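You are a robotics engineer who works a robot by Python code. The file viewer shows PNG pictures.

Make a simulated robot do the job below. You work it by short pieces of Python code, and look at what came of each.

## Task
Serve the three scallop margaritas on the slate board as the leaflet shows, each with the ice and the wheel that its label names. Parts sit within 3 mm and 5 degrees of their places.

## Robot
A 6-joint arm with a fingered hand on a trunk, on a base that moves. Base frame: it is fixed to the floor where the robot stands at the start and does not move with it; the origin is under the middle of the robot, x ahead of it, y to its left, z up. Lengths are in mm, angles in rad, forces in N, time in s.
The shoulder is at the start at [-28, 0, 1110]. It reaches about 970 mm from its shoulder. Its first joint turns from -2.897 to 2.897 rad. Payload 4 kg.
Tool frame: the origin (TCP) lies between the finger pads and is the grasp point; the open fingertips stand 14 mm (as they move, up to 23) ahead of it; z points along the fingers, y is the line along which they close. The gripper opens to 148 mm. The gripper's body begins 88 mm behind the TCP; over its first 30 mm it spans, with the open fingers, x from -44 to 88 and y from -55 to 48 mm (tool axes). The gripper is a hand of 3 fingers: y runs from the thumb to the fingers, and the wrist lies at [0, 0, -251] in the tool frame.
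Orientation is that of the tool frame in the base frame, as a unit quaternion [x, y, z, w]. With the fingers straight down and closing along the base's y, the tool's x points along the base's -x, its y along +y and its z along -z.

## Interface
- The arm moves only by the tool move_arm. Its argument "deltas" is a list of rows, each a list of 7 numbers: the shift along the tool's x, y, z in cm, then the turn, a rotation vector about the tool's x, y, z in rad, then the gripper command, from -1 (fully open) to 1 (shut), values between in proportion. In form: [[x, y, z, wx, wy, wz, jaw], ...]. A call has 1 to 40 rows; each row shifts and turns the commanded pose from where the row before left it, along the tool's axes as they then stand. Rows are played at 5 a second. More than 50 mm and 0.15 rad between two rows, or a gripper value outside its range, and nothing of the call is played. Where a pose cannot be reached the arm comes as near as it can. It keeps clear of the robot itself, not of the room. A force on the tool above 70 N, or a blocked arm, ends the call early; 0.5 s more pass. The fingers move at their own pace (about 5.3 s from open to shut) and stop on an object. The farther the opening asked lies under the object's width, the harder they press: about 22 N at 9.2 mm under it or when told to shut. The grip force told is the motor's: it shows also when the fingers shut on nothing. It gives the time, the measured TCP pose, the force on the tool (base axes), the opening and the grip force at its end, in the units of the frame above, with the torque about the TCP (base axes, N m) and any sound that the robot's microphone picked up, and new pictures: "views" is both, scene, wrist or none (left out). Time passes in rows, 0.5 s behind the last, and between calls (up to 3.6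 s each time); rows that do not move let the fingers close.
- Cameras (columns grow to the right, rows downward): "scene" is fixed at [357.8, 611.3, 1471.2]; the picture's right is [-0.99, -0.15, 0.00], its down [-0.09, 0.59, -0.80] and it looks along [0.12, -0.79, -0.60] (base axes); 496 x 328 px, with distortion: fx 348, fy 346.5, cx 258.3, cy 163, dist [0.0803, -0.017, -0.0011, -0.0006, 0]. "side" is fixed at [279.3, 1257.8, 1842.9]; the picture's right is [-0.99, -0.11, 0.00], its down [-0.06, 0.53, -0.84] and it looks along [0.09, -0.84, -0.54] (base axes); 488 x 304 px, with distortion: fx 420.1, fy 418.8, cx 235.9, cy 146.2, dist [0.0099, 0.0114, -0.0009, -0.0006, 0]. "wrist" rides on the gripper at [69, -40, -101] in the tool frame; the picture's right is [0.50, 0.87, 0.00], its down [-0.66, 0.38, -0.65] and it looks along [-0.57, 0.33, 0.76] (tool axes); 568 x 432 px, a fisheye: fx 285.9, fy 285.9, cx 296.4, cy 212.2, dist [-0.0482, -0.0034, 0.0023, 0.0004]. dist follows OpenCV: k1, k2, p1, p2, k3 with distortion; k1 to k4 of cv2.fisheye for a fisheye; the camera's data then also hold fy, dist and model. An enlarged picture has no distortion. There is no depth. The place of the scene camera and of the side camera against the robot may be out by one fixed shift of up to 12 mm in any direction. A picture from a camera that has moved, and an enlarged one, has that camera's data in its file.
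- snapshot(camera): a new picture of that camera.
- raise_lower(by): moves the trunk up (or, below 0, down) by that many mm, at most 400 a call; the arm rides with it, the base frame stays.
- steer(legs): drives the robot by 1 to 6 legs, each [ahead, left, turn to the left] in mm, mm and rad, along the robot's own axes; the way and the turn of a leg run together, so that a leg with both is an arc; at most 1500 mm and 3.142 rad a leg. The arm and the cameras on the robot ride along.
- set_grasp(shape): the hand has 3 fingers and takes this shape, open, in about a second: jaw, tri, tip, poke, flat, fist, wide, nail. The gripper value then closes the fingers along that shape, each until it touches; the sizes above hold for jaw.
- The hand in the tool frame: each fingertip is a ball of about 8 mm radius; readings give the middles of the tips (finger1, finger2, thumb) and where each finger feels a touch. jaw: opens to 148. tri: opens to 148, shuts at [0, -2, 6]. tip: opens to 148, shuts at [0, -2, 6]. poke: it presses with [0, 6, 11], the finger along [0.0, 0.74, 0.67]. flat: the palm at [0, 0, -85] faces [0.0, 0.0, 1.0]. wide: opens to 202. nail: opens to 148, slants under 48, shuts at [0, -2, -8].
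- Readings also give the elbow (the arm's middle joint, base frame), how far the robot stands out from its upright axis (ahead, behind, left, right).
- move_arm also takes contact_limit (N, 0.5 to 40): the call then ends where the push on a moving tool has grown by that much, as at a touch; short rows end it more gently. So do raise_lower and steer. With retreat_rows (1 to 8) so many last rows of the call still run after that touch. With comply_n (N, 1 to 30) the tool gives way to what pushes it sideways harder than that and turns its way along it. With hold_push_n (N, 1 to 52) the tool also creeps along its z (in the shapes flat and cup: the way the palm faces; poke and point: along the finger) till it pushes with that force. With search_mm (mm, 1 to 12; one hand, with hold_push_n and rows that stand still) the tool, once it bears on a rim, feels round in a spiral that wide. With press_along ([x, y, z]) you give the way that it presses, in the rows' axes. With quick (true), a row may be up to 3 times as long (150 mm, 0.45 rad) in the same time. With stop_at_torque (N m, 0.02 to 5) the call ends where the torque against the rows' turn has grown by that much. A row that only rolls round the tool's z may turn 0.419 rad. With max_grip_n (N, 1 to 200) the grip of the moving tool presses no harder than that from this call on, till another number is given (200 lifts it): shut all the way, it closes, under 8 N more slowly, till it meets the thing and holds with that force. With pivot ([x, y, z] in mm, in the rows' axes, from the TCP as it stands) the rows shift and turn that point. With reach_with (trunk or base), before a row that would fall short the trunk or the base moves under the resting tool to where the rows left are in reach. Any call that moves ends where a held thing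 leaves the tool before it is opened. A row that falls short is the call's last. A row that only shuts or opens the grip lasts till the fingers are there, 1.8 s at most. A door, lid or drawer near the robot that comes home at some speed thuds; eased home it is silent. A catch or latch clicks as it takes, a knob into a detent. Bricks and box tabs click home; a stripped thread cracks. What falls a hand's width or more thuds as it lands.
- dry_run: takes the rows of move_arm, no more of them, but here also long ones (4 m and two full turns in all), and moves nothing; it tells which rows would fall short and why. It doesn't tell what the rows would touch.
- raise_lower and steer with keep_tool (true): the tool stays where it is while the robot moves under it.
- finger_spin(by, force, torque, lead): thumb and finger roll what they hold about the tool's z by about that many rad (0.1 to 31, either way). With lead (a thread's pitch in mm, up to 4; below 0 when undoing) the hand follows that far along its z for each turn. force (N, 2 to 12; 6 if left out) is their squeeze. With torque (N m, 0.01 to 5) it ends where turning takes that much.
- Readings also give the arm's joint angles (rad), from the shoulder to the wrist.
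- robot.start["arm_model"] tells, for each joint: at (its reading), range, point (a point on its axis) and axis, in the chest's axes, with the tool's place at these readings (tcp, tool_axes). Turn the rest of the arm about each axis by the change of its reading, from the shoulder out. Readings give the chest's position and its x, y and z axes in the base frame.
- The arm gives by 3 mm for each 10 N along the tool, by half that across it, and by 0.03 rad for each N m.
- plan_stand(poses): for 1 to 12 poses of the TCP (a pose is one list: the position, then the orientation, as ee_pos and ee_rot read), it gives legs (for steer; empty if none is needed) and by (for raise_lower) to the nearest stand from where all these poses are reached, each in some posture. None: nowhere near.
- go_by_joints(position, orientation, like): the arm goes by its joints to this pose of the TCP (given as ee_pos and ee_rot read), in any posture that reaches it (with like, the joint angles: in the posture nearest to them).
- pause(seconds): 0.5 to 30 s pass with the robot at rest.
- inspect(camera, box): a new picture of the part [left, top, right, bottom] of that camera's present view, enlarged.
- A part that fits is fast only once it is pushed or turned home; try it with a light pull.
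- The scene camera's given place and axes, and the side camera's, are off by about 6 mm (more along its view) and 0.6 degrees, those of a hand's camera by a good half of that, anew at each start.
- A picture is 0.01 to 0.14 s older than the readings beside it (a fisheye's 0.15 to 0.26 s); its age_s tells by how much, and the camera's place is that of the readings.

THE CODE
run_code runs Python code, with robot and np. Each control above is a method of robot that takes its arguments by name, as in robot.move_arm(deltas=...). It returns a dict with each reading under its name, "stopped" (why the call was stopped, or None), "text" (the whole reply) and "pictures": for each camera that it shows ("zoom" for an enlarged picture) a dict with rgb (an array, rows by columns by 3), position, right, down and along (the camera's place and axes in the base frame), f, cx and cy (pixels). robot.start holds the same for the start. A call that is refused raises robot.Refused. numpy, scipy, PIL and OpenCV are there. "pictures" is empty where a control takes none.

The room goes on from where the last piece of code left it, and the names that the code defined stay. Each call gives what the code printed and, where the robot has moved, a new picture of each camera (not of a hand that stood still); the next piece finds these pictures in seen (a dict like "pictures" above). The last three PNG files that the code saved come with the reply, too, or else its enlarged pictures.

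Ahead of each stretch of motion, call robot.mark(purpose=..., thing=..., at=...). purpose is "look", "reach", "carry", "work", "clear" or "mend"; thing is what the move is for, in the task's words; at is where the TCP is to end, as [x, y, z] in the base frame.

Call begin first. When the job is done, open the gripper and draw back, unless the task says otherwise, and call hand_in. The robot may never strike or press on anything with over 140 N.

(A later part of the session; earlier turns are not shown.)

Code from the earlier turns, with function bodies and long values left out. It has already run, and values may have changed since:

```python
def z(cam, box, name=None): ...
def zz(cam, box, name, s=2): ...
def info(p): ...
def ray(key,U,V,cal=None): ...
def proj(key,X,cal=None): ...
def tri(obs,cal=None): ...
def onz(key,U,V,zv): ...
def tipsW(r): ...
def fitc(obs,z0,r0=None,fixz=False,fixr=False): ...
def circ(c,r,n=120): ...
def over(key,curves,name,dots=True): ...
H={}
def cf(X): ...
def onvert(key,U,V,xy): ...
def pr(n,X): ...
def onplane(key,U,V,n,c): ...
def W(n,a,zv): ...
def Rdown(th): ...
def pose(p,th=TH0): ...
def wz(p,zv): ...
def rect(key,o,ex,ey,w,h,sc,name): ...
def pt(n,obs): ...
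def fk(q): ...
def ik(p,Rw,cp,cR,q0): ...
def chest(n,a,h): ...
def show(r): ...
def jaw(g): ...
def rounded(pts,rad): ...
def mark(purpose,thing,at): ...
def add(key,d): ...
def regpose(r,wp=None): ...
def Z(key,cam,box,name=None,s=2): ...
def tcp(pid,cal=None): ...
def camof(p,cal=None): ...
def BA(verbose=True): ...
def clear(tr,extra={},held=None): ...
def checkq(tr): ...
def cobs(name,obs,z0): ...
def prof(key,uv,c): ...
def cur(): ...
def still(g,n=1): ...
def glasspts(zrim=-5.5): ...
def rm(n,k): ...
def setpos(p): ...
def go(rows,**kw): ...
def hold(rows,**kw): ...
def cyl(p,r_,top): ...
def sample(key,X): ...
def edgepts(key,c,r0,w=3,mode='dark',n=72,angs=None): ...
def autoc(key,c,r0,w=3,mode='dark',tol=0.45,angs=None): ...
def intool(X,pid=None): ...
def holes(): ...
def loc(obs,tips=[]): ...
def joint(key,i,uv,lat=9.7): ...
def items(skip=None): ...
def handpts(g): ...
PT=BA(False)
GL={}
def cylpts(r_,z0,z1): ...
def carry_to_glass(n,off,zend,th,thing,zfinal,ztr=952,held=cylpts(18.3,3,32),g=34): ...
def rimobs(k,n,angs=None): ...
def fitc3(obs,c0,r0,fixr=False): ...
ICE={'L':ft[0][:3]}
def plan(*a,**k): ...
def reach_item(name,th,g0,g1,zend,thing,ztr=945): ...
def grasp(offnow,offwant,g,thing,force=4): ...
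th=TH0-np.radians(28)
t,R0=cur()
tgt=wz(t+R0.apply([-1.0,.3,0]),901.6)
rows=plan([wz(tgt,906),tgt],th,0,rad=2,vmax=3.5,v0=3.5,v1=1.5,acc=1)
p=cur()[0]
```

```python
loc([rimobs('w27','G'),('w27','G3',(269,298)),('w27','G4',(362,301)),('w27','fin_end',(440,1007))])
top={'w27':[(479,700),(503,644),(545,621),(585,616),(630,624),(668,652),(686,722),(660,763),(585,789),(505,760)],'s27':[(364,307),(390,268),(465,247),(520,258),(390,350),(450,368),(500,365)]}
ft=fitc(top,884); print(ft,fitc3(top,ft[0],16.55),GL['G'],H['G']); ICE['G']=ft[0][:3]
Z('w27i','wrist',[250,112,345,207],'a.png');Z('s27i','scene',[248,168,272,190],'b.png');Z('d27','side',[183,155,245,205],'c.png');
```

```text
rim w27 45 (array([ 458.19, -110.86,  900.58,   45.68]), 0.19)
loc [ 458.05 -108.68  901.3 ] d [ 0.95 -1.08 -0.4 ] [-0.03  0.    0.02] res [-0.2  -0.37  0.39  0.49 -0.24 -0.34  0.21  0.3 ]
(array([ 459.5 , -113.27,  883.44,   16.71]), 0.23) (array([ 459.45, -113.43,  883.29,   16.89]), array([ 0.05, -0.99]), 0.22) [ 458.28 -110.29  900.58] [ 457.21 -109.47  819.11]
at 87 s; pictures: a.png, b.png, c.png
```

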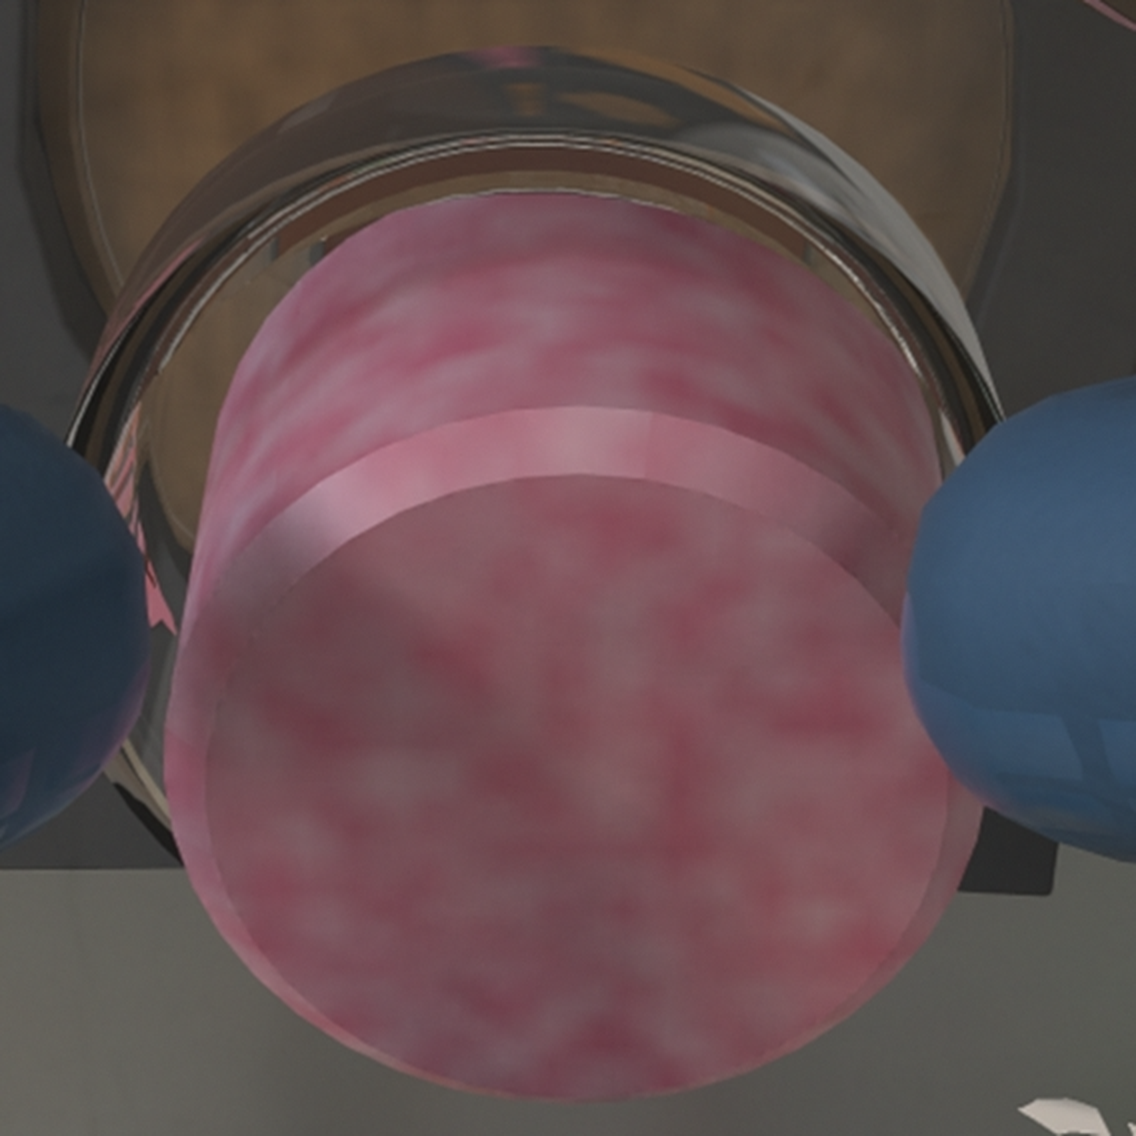

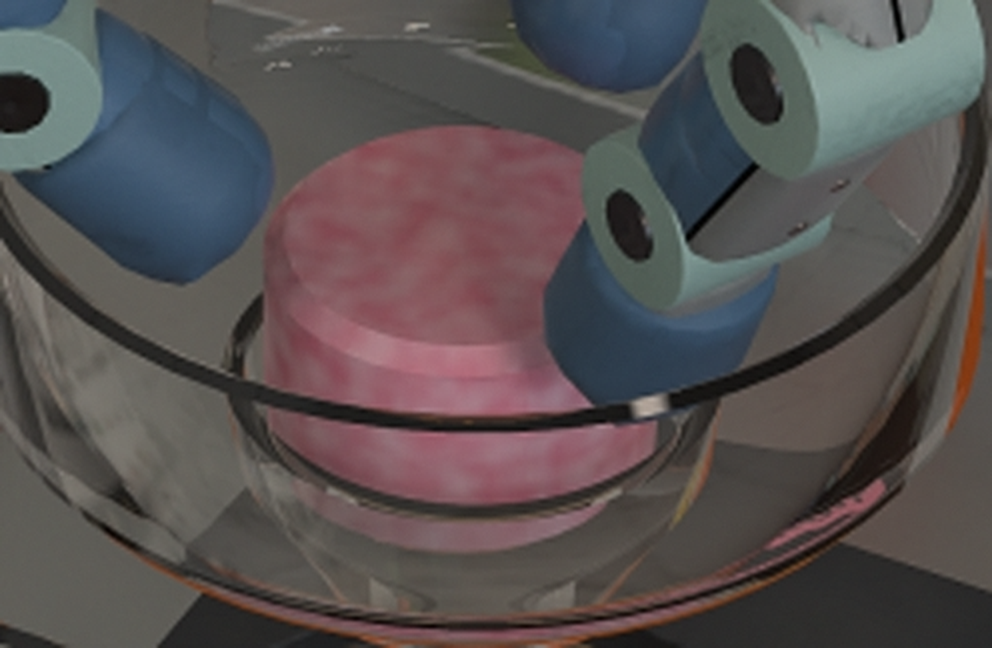

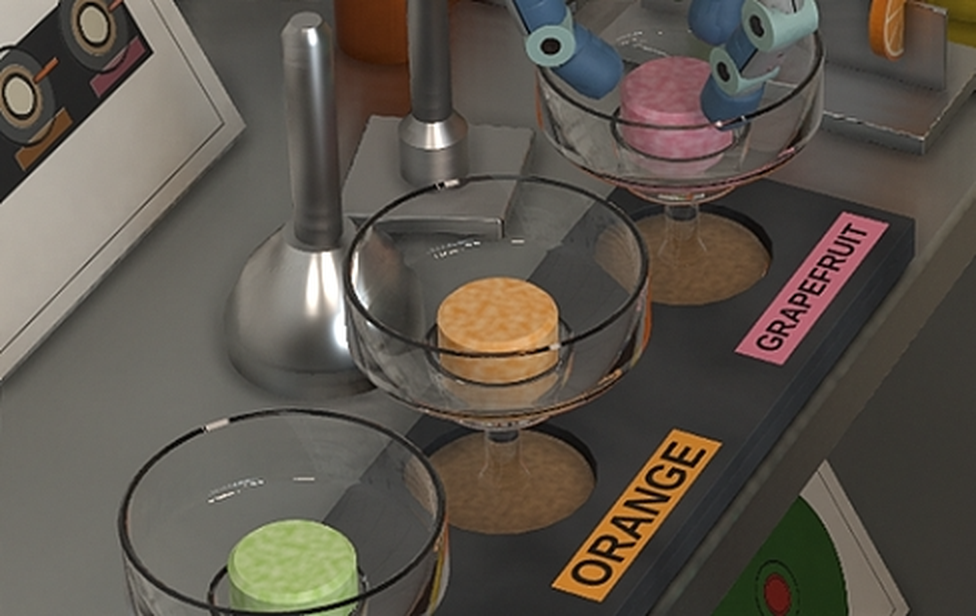

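```python
top={'w27i':[(206,790),(240,650),(310,568),(430,503),(580,474),(720,497),(830,555),(945,790),(925,900),(580,1101),(270,975)],'s27i':[(285,235),(305,188),(370,145),(470,125),(560,142),(315,293),(400,336),(480,346),(530,340)]}
sh={'w27i':[(165,745),(215,590),(300,495),(430,431),(580,406),(730,430),(850,495),(980,830),(185,870)],'s27i':[(264,245),(290,312),(380,363),(480,378),(535,371)]}
bo={'w27i':[(240,372),(290,290),(380,222),(700,222),(790,262)]}
ft=fitc(top,884);print('top',ft,fitc3(top,ft[0],16.55)); print('top w',fitc({'w27i':top['w27i']},884,16.55,fixr=True))
f=fitc(sh,882);print('sh',f,fitc3(sh,f[0],18.3))
for zv in (858,859): print('bo',fitc(bo,zv,18.31,fixz=True,fixr=True))
o={k:autoc(k,GL['G'],45.35) for k in ['w27','s27','d27']}; f=fitc(o,900.6); print('rim',f,fitc3(o,f[0],45.3))
c=f[0][:3]
over('w27i',[circ(wz(c,871),20.3,200),circ(wz(c,858.3),20.3,200),circ(wz(ft[0],858.3),18.31,200)],'a.png')
over('s27i',[circ(wz(c,871),20.3,200),circ(wz(c,858.3),20.3,200),circ(wz(ft[0],858.3),18.31,200)],'b.png')
```

```text
top (array([ 459.29, -112.88,  883.78,   16.55]), 0.18) (array([ 459.26, -113.02,  883.65,   16.69]), array([ 0.35, -0.74]), 0.16)
top w (array([ 459.53, -112.39,  884.62,   16.55]), 0.1)
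sh (array([ 459.4 , -112.76,  881.92,   18.56]), 0.13) (array([ 459.47, -112.59,  882.21,   18.51]), array([-1.07,  0.52]), 0.1)
bo (array([ 458.49, -113.08,  858.  ,   18.31]), 0.24)
bo (array([ 458.63, -112.7 ,  859.  ,   18.31]), 0.24)
rim (array([ 458.22, -110.61,  900.28,   45.65]), 0.19) (array([ 458.21, -110.64,  900.27,   45.61]), array([0.13, 0.11]), 0.18)
at 87 s; pictures: a.png, b.png
```

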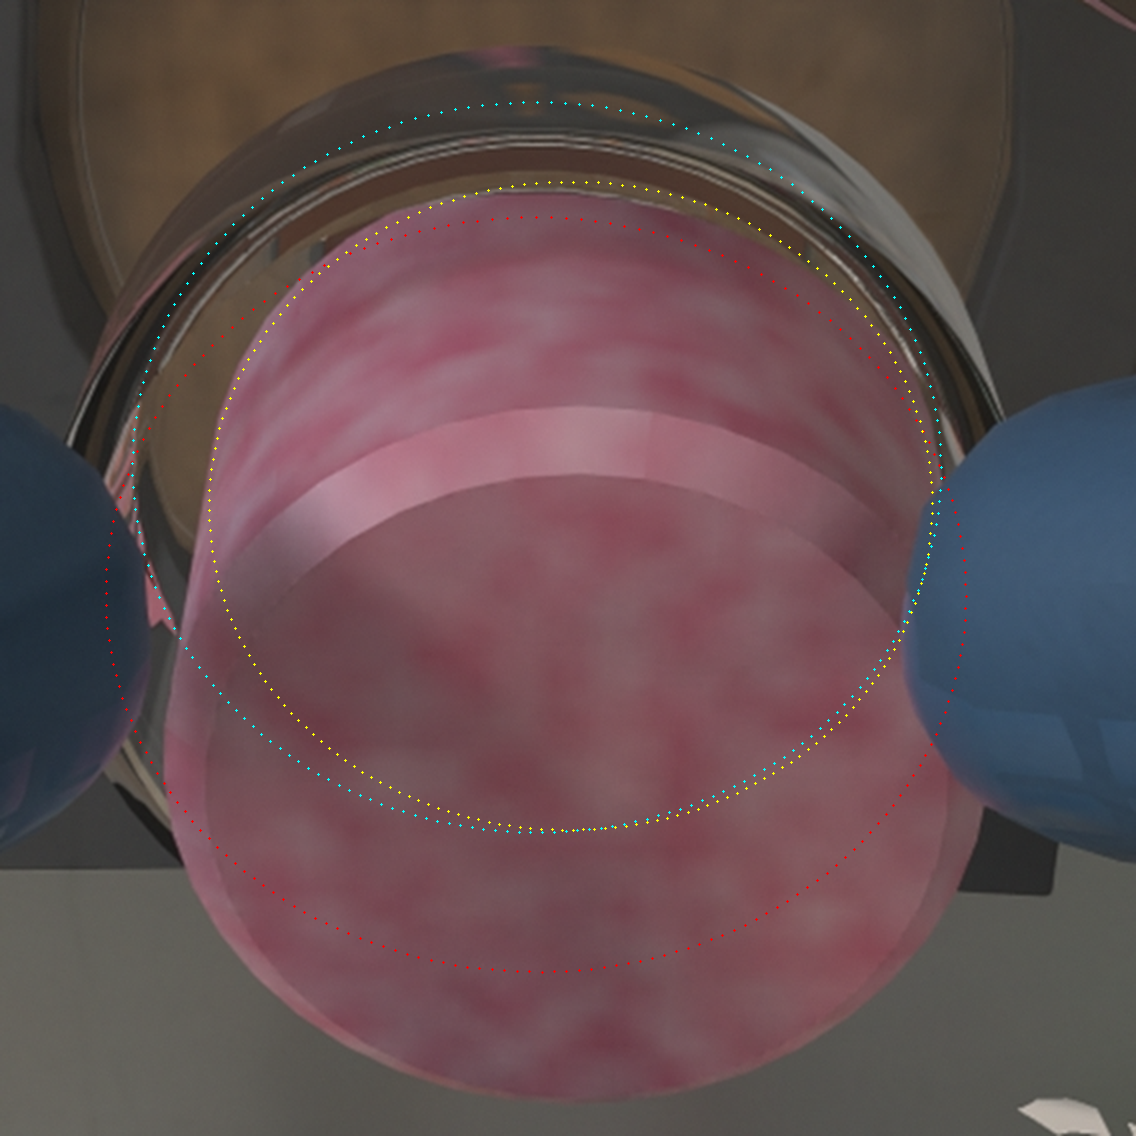

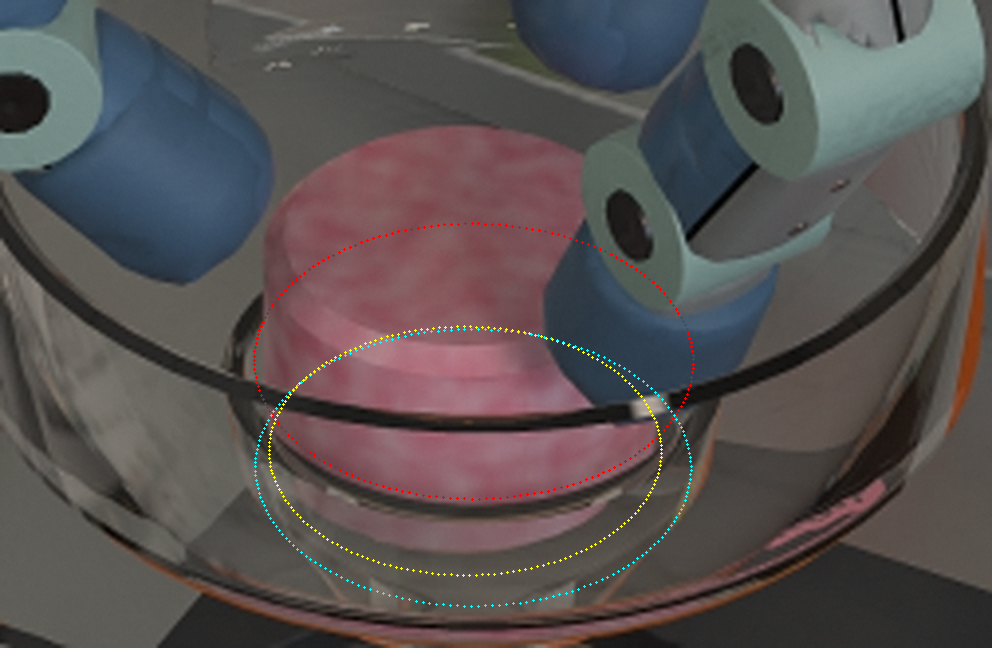

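```python
t,R0=cur(); tgt=np.array([459.6,-111.3,897.0])
mark('mend','grapefruit ice',tgt)
rows=plan([wz(tgt,900.5),tgt],th,13,rad=2,vmax=3,v0=3,v1=1.2,acc=1)
r=go(still(13,1)+rows+still(13,3))
Z('w28i','wrist',[250,112,345,207],'a.png');Z('s28i','scene',[248,168,272,190],'b.png');
```

```text
t 88.9 stopped None | pos [458.1, -109.2, 899.0] cf [468.3   49.74 899.  ] yaw-TH0 -28.22 tilt [ 0.15 -0.07]
  F [-0.6, 1.0, 3.7] M [0.02, -0.02, -0.01] gap 15.9 grip 3.8 tips [[12.8, 7.1, 4.4], [-12.7, 7.0, 4.3], [1.0, -14.5, 5.5]]
  q [-0.082, 0.258, 0.0, 2.257, -0.028, 0.48, 0.935] {'mean force': [-0.45, 0.41, 4.51], 'touch': [[10.9, 6.6, 13.2], [-11.9, 6.0, 14.3], [-1.9, -15.8, 13.9]], "joints allow a turn about the tool's z of": [2.094, -3.84]}
  reading - aim [-1.5  2.1  2. ]
at 89 s; pictures: scene, wrist, side, a.png, b.png
```

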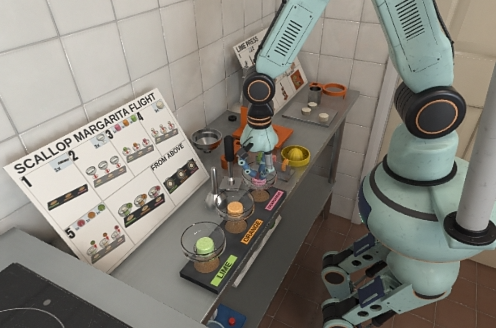

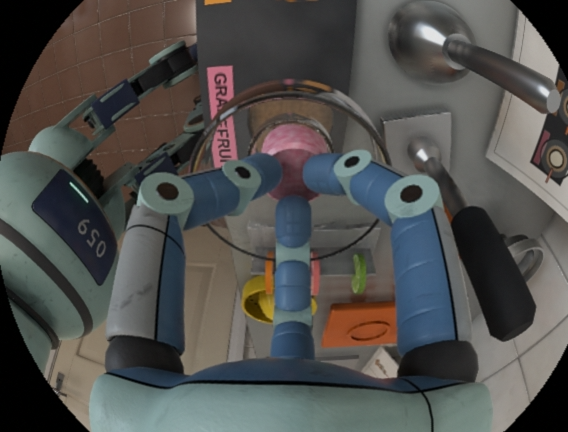

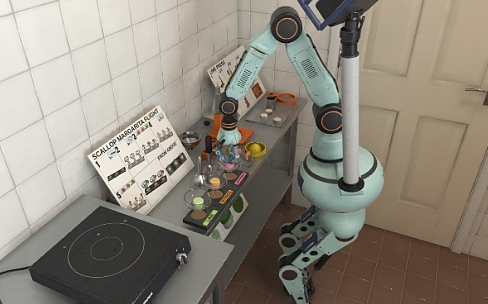

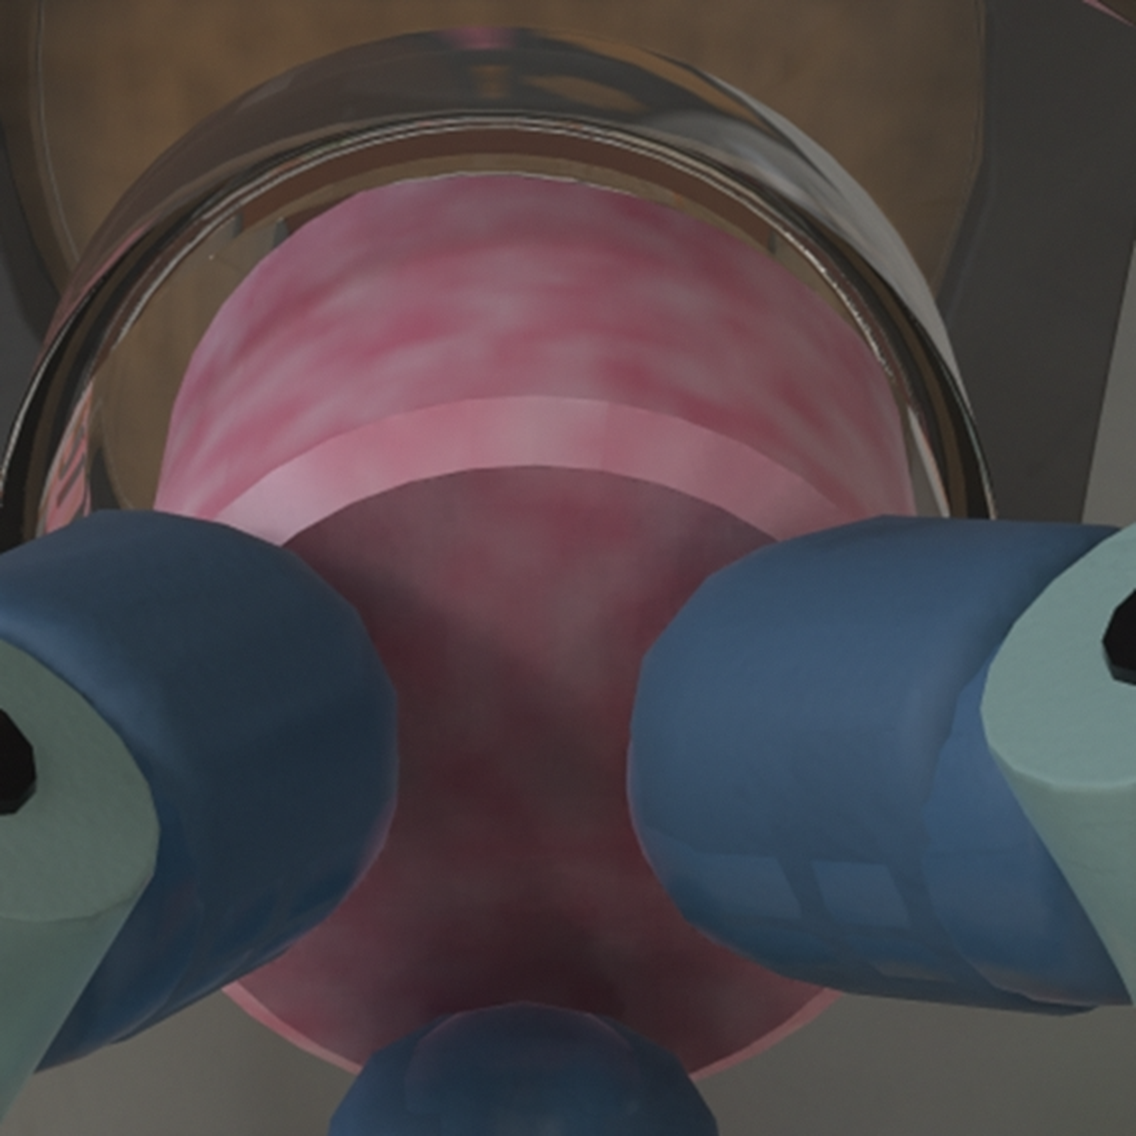

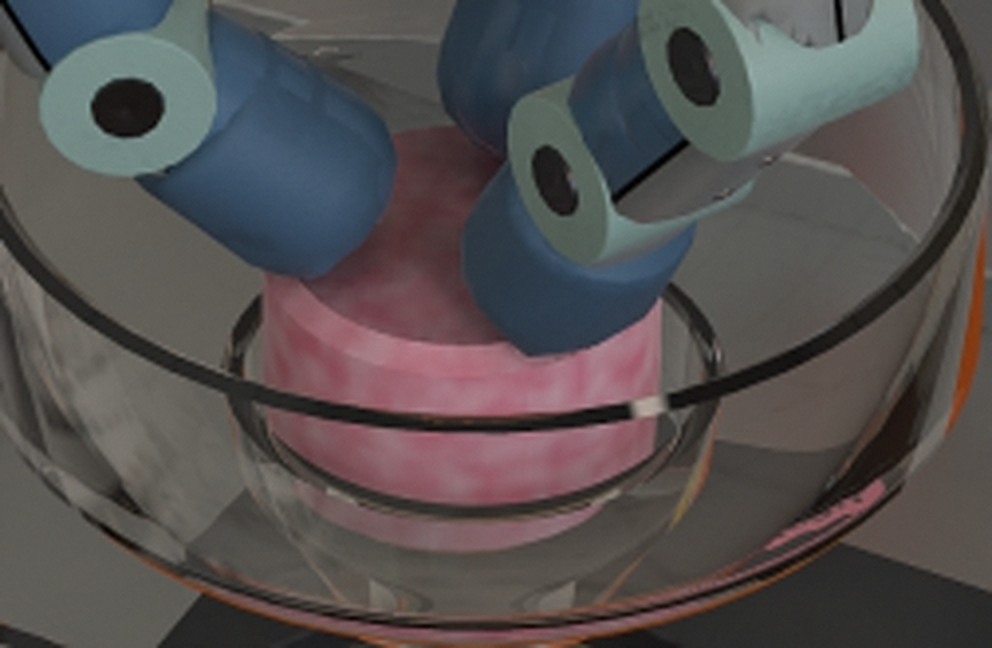

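```python
t,R0=cur(); tgt=t+[-1.8,3.1,1.2]
mark('mend','grapefruit ice',tgt)
rows=plan([t+[-.2,.35,1.1],tgt],th,13,rad=.5,vmax=1.2,v0=1.2,v1=1.0,acc=1)
r=go(rows+still(13,2))
Z('w29','wrist',[160,30,430,290],'c.png');Z('s29','scene',[236,157,286,197]);Z('d29','side',[183,155,245,205])
Z('w29i','wrist',[250,112,345,207],'a.png');Z('s29i','scene',[248,168,272,190],'b.png'); rimobs('s29','G');
```

```text
t 89.5 stopped stopped in row 2: the held thing left the tool; the commanded pose is now the measured one | pos [457.9, -109.8, 899.5] cf [468.31  49.1  899.5 ] yaw-TH0 -28.22 tilt [0. 0.]
  F [-0.4, 0.5, 1.1] M [0.0, 0.0, 0.04] gap 13.1 grip 0.0 tips [[10.7, 6.4, 5.0], [-11.8, 6.0, 4.7], [-0.3, -15.1, 6.0]]
  q [-0.082, 0.257, 0.0, 2.258, -0.026, 0.48, 0.935] {'touch': [[9.0, 5.3, 14.6], [-10.0, 3.9, 14.2], None], "joints allow a turn about the tool's z of": [2.094, -3.84], 'stopped in row 2': 'the held thing left the tool; the commanded pose is now the measured one'}
  reading - aim [ 0.1 -1.6  0. ]
rim s29 48 (array([ 458.06, -110.45,  900.58,   45.44]), 0.21)
at 90 s; pictures: scene, wrist, side, c.png, a.png, b.png
```

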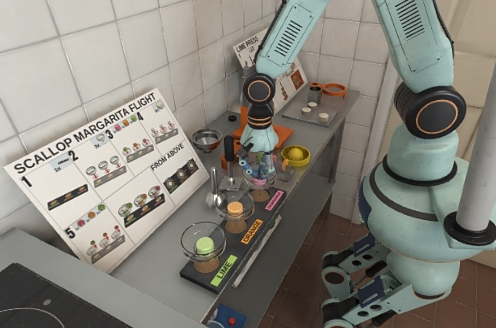

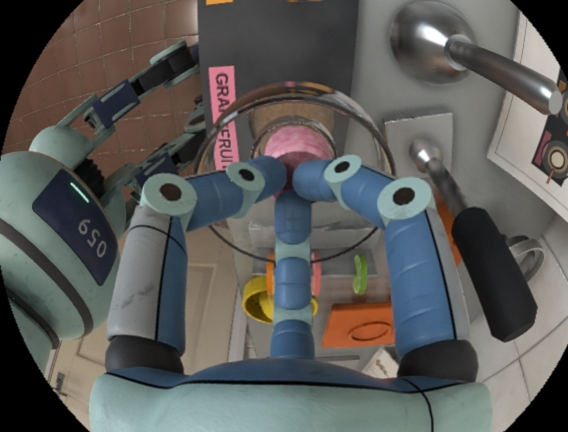

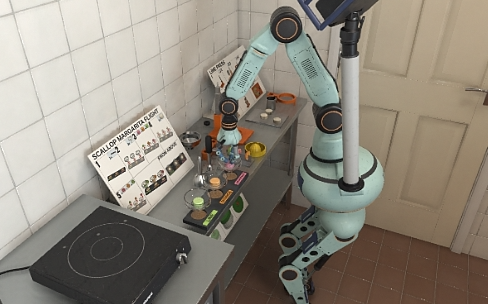

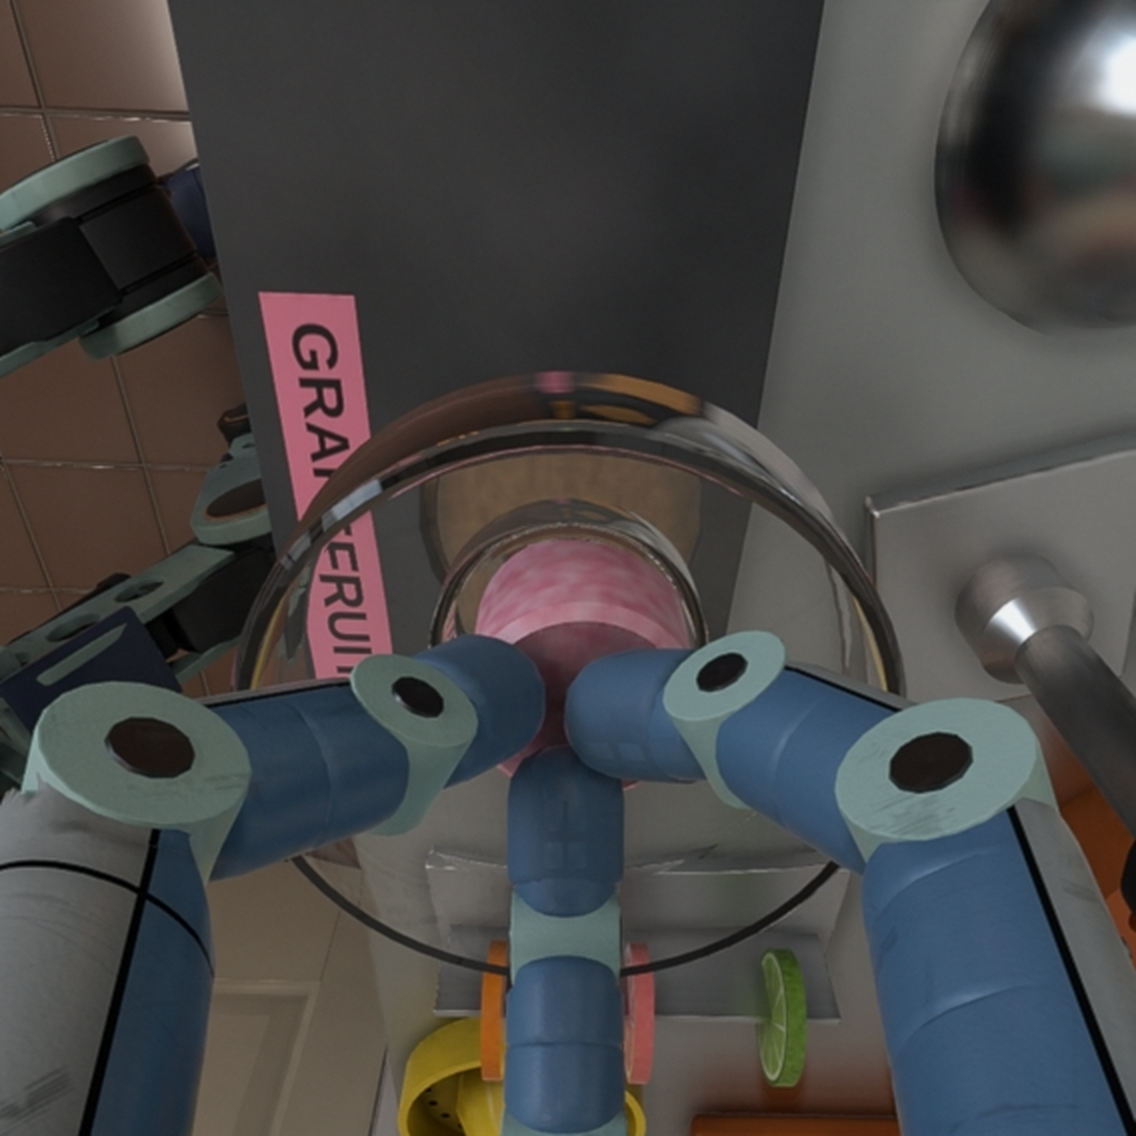

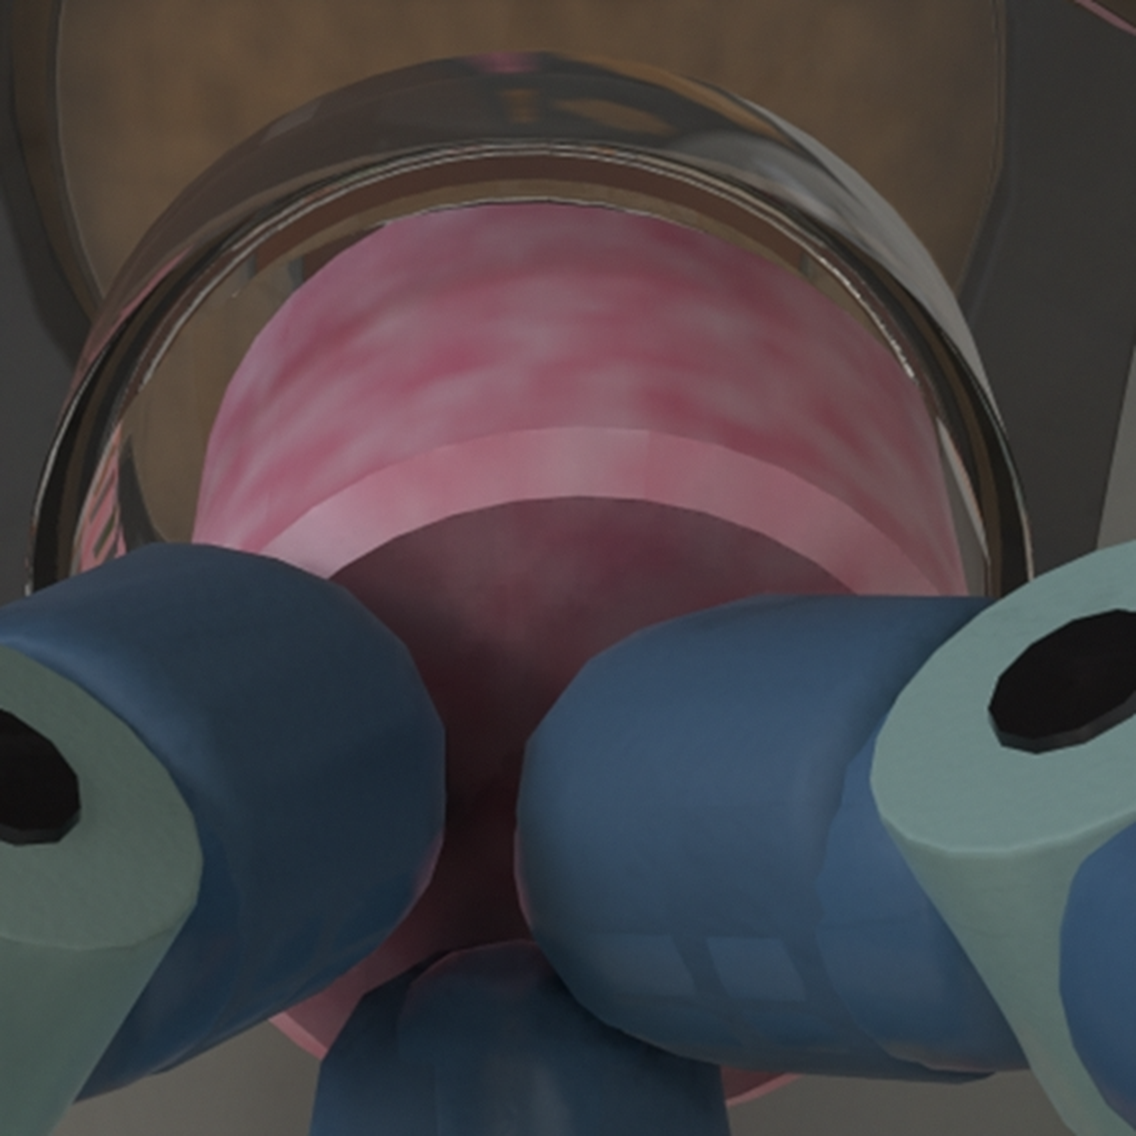

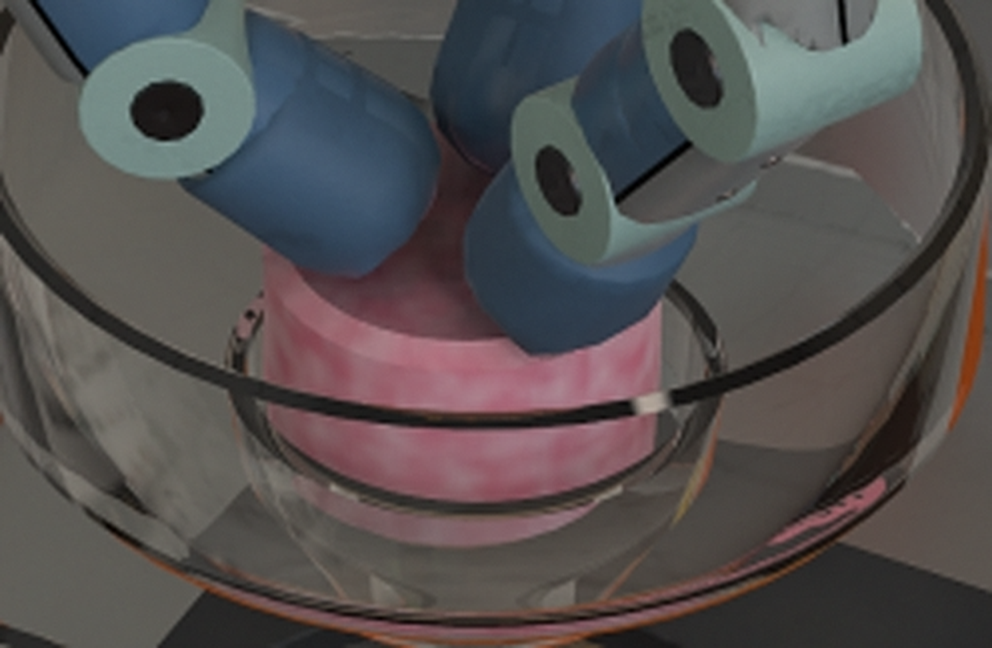

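```python
loc([('w29','G3',(259,292)),('w29','G4',(354,295)),('w29','fin_end',(436,1012))])
t,R0=cur(); tgt=t+[-1.8,3.1,-1.3]
mark('mend','grapefruit ice',tgt)
rows=plan([t+[0,0,-1.3],tgt],th,13,rad=.3,vmax=1.2,v0=1.2,v1=1.0,acc=1)
r=go(rows+still(13,2))
Z('w30','wrist',[160,30,430,290],'c.png');Z('s30','scene',[236,157,286,197]);Z('d30','side',[183,155,245,205])
Z('w30i','wrist',[250,112,345,207],'a.png');Z('s30i','scene',[248,168,272,190],'b.png'); rimobs('s30','G');
```

```text
loc [ 458.58 -110.39  898.74] d [ 0.68 -0.59 -0.76] [-0.   -0.01  0.01] res [ 0.53  0.5  -0.34 -0.3   0.02 -0.2 ]
t 91.0 stopped None | pos [457.0, -108.0, 899.2] cf [466.86  50.5  899.2 ] yaw-TH0 -28.33 tilt [ 0.08 -0.21]
  F [0.1, -0.7, 6.4] M [-0.07, -0.01, 0.02] gap 12.9 grip 0.0 tips [[12.9, 7.8, 5.5], [-12.3, 7.2, 6.2], [-0.3, -15.1, 6.0]]
  q [-0.091, 0.253, 0.0, 2.264, -0.035, 0.476, 0.953] {'mean force': [0.31, -1.19, 7.05], 'touch': [[11.7, 4.3, 14.5], [-11.7, 5.5, 15.6], None], "joints allow a turn about the tool's z of": [2.094, -3.84]}
  reading - aim [ 0.22 -0.71  1.76]
rim s30 45 (array([ 457.85, -110.21,  900.58,   45.5 ]), 0.17)
at 91 s; pictures: scene, wrist, side, c.png, a.png, b.png
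```

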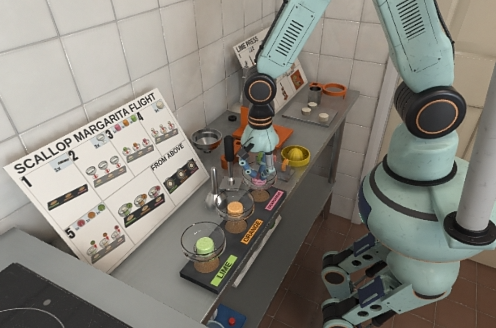

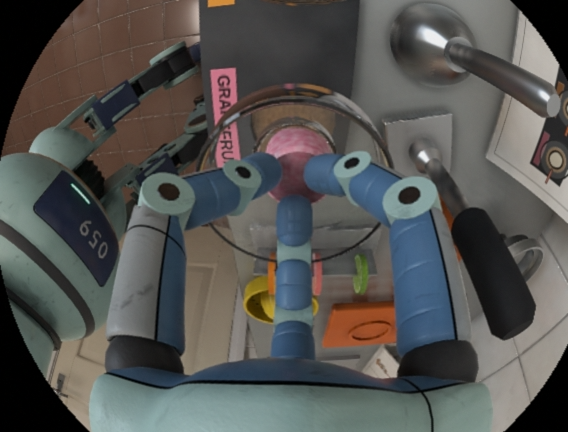

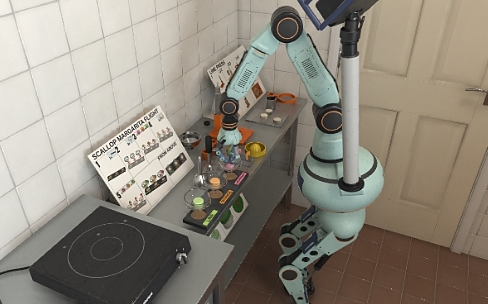

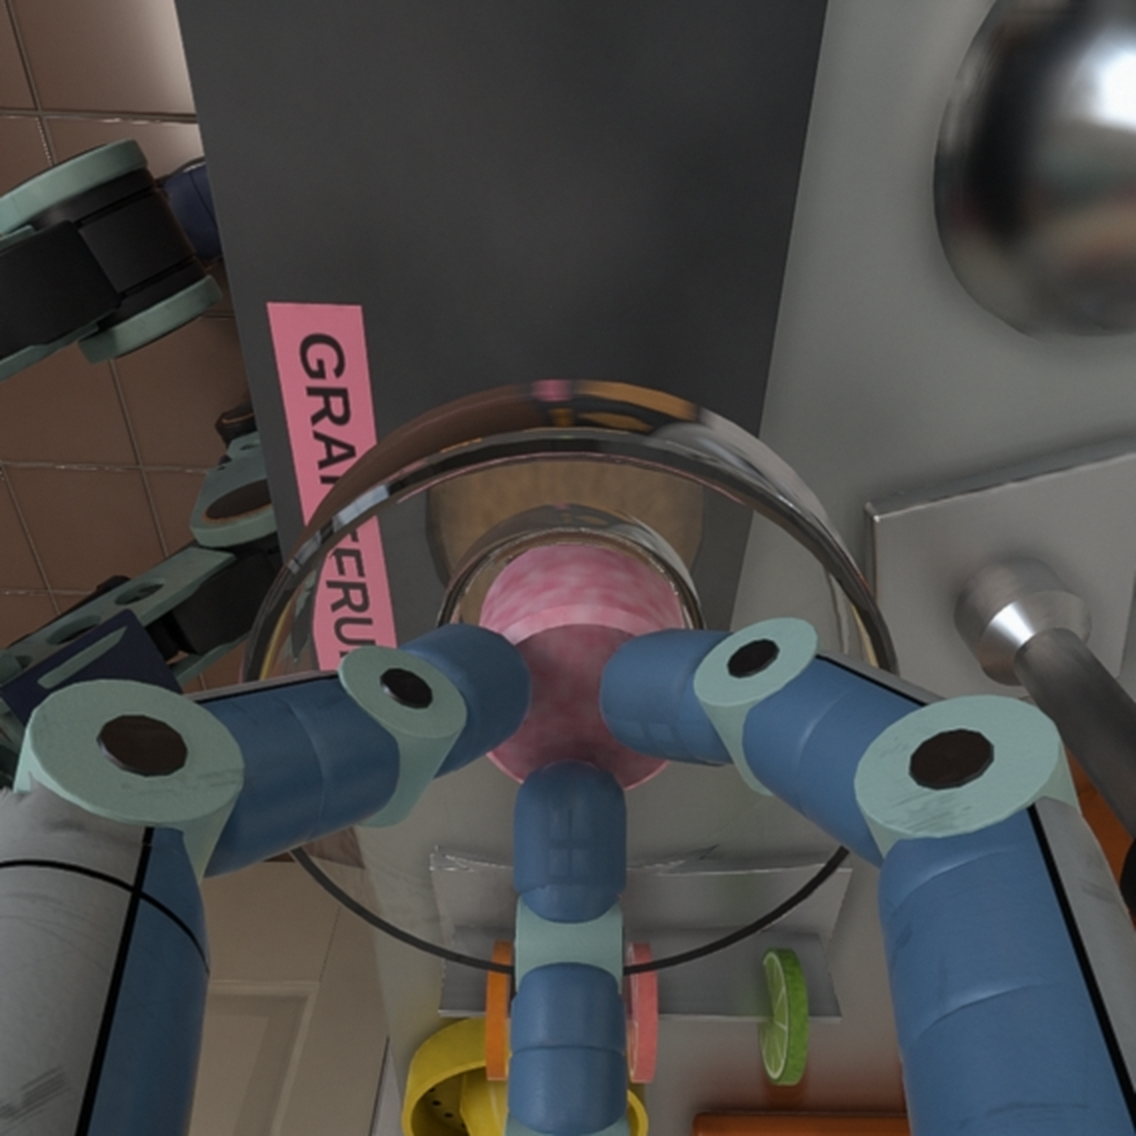

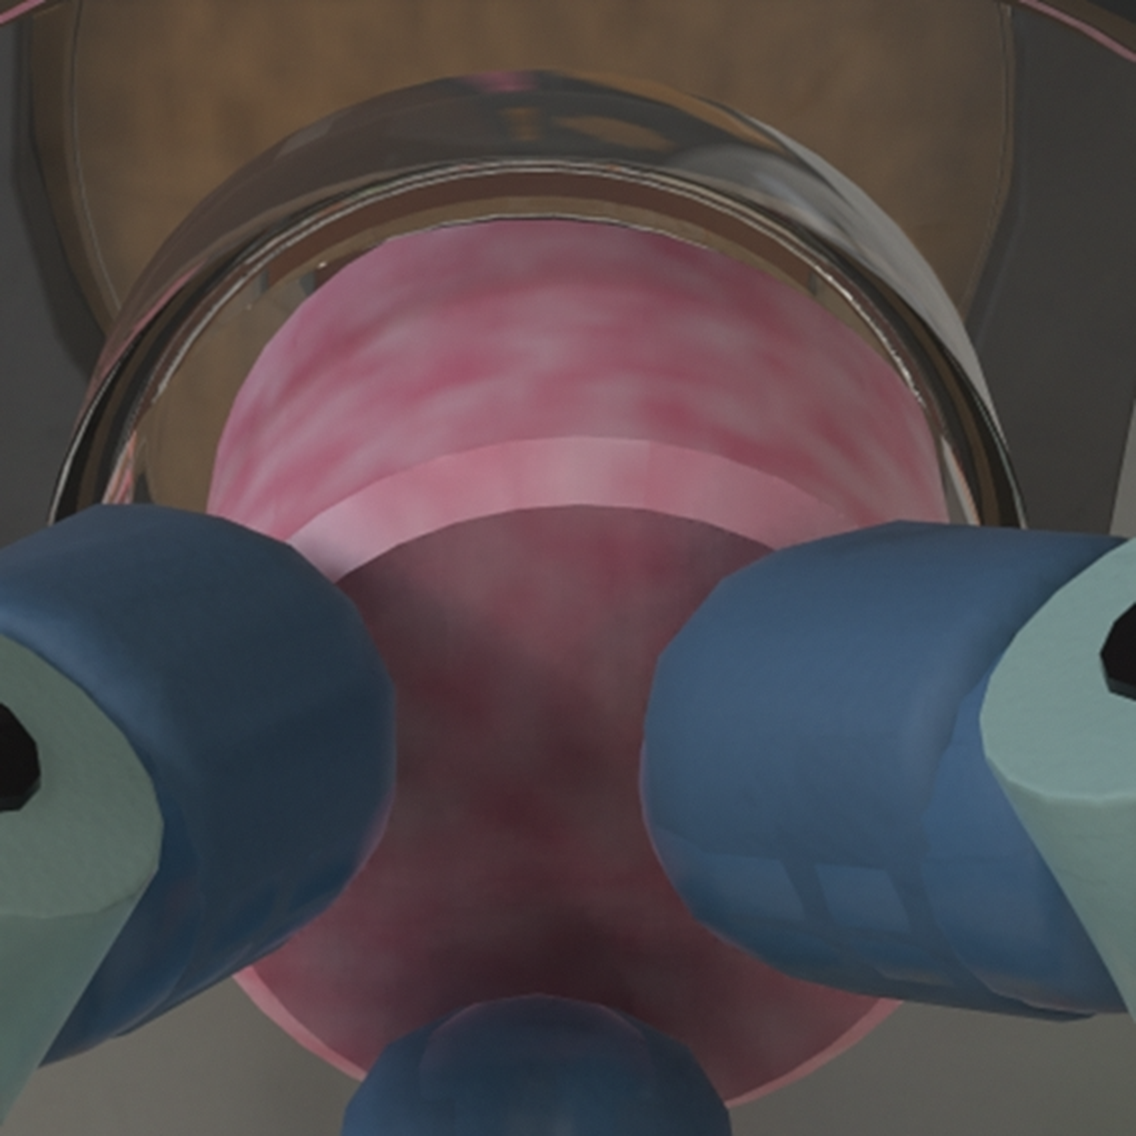

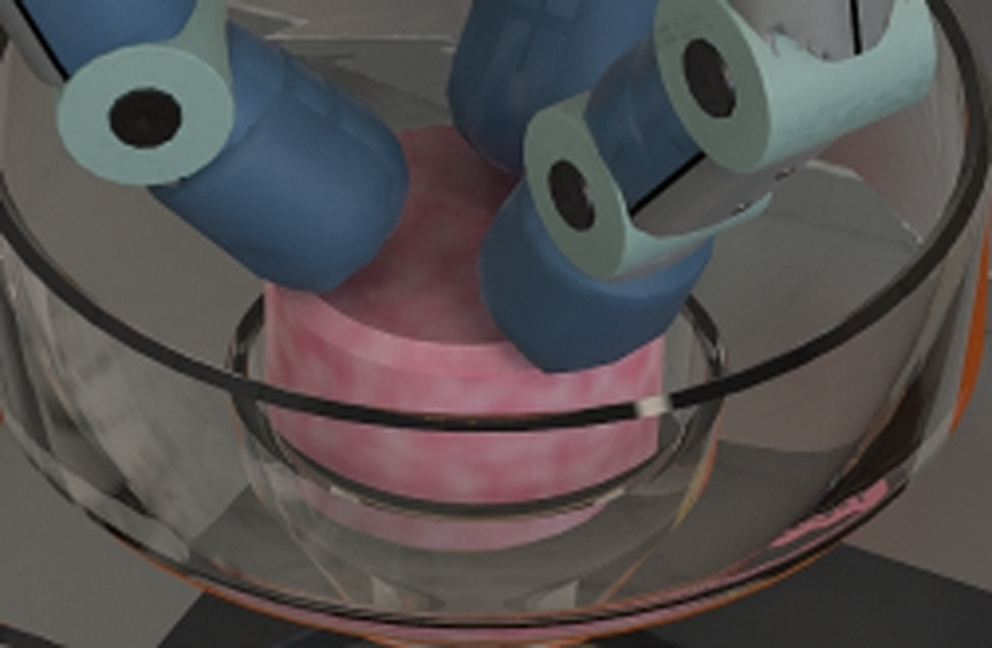

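```python
t,R0=cur(); tgt=t+[-.3,.5,4]
mark('mend','grapefruit ice',tgt)
rows=plan([tgt],th,13,vmax=.6,v0=.6,v1=.6,acc=1)
r=go(rows)
Z('w31','wrist',[160,30,430,290],'c.png');Z('s31','scene',[236,157,286,197]);Z('d31','side',[183,155,245,205])
Z('w31i','wrist',[250,112,345,207],'a.png');Z('s31i','scene',[248,168,272,190],'b.png'); rimobs('s31','G');
```

```text
t 92.7 stopped None | pos [454.5, -107.0, 902.6] cf [464.17  50.61 902.6 ] yaw-TH0 -28.18 tilt [ 0.04 -0.11]
  F [-0.3, -0.2, 0.4] M [0.0, -0.01, -0.04] gap 12.6 grip 0.1 tips [[12.9, 7.3, 5.9], [-13.3, 6.7, 7.0], [-0.3, -15.1, 6.0]]
  q [-0.093, 0.248, 0.0, 2.265, -0.031, 0.483, 0.949] {"joints allow a turn about the tool's z of": [2.094, -3.84]}
  reading - aim [-1.98 -0.21  1.16]
rim s31 42 (array([ 457.89, -110.42,  900.58,   45.61]), 0.13)
at 93 s; pictures: scene, wrist, side, c.png, a.png, b.png
```

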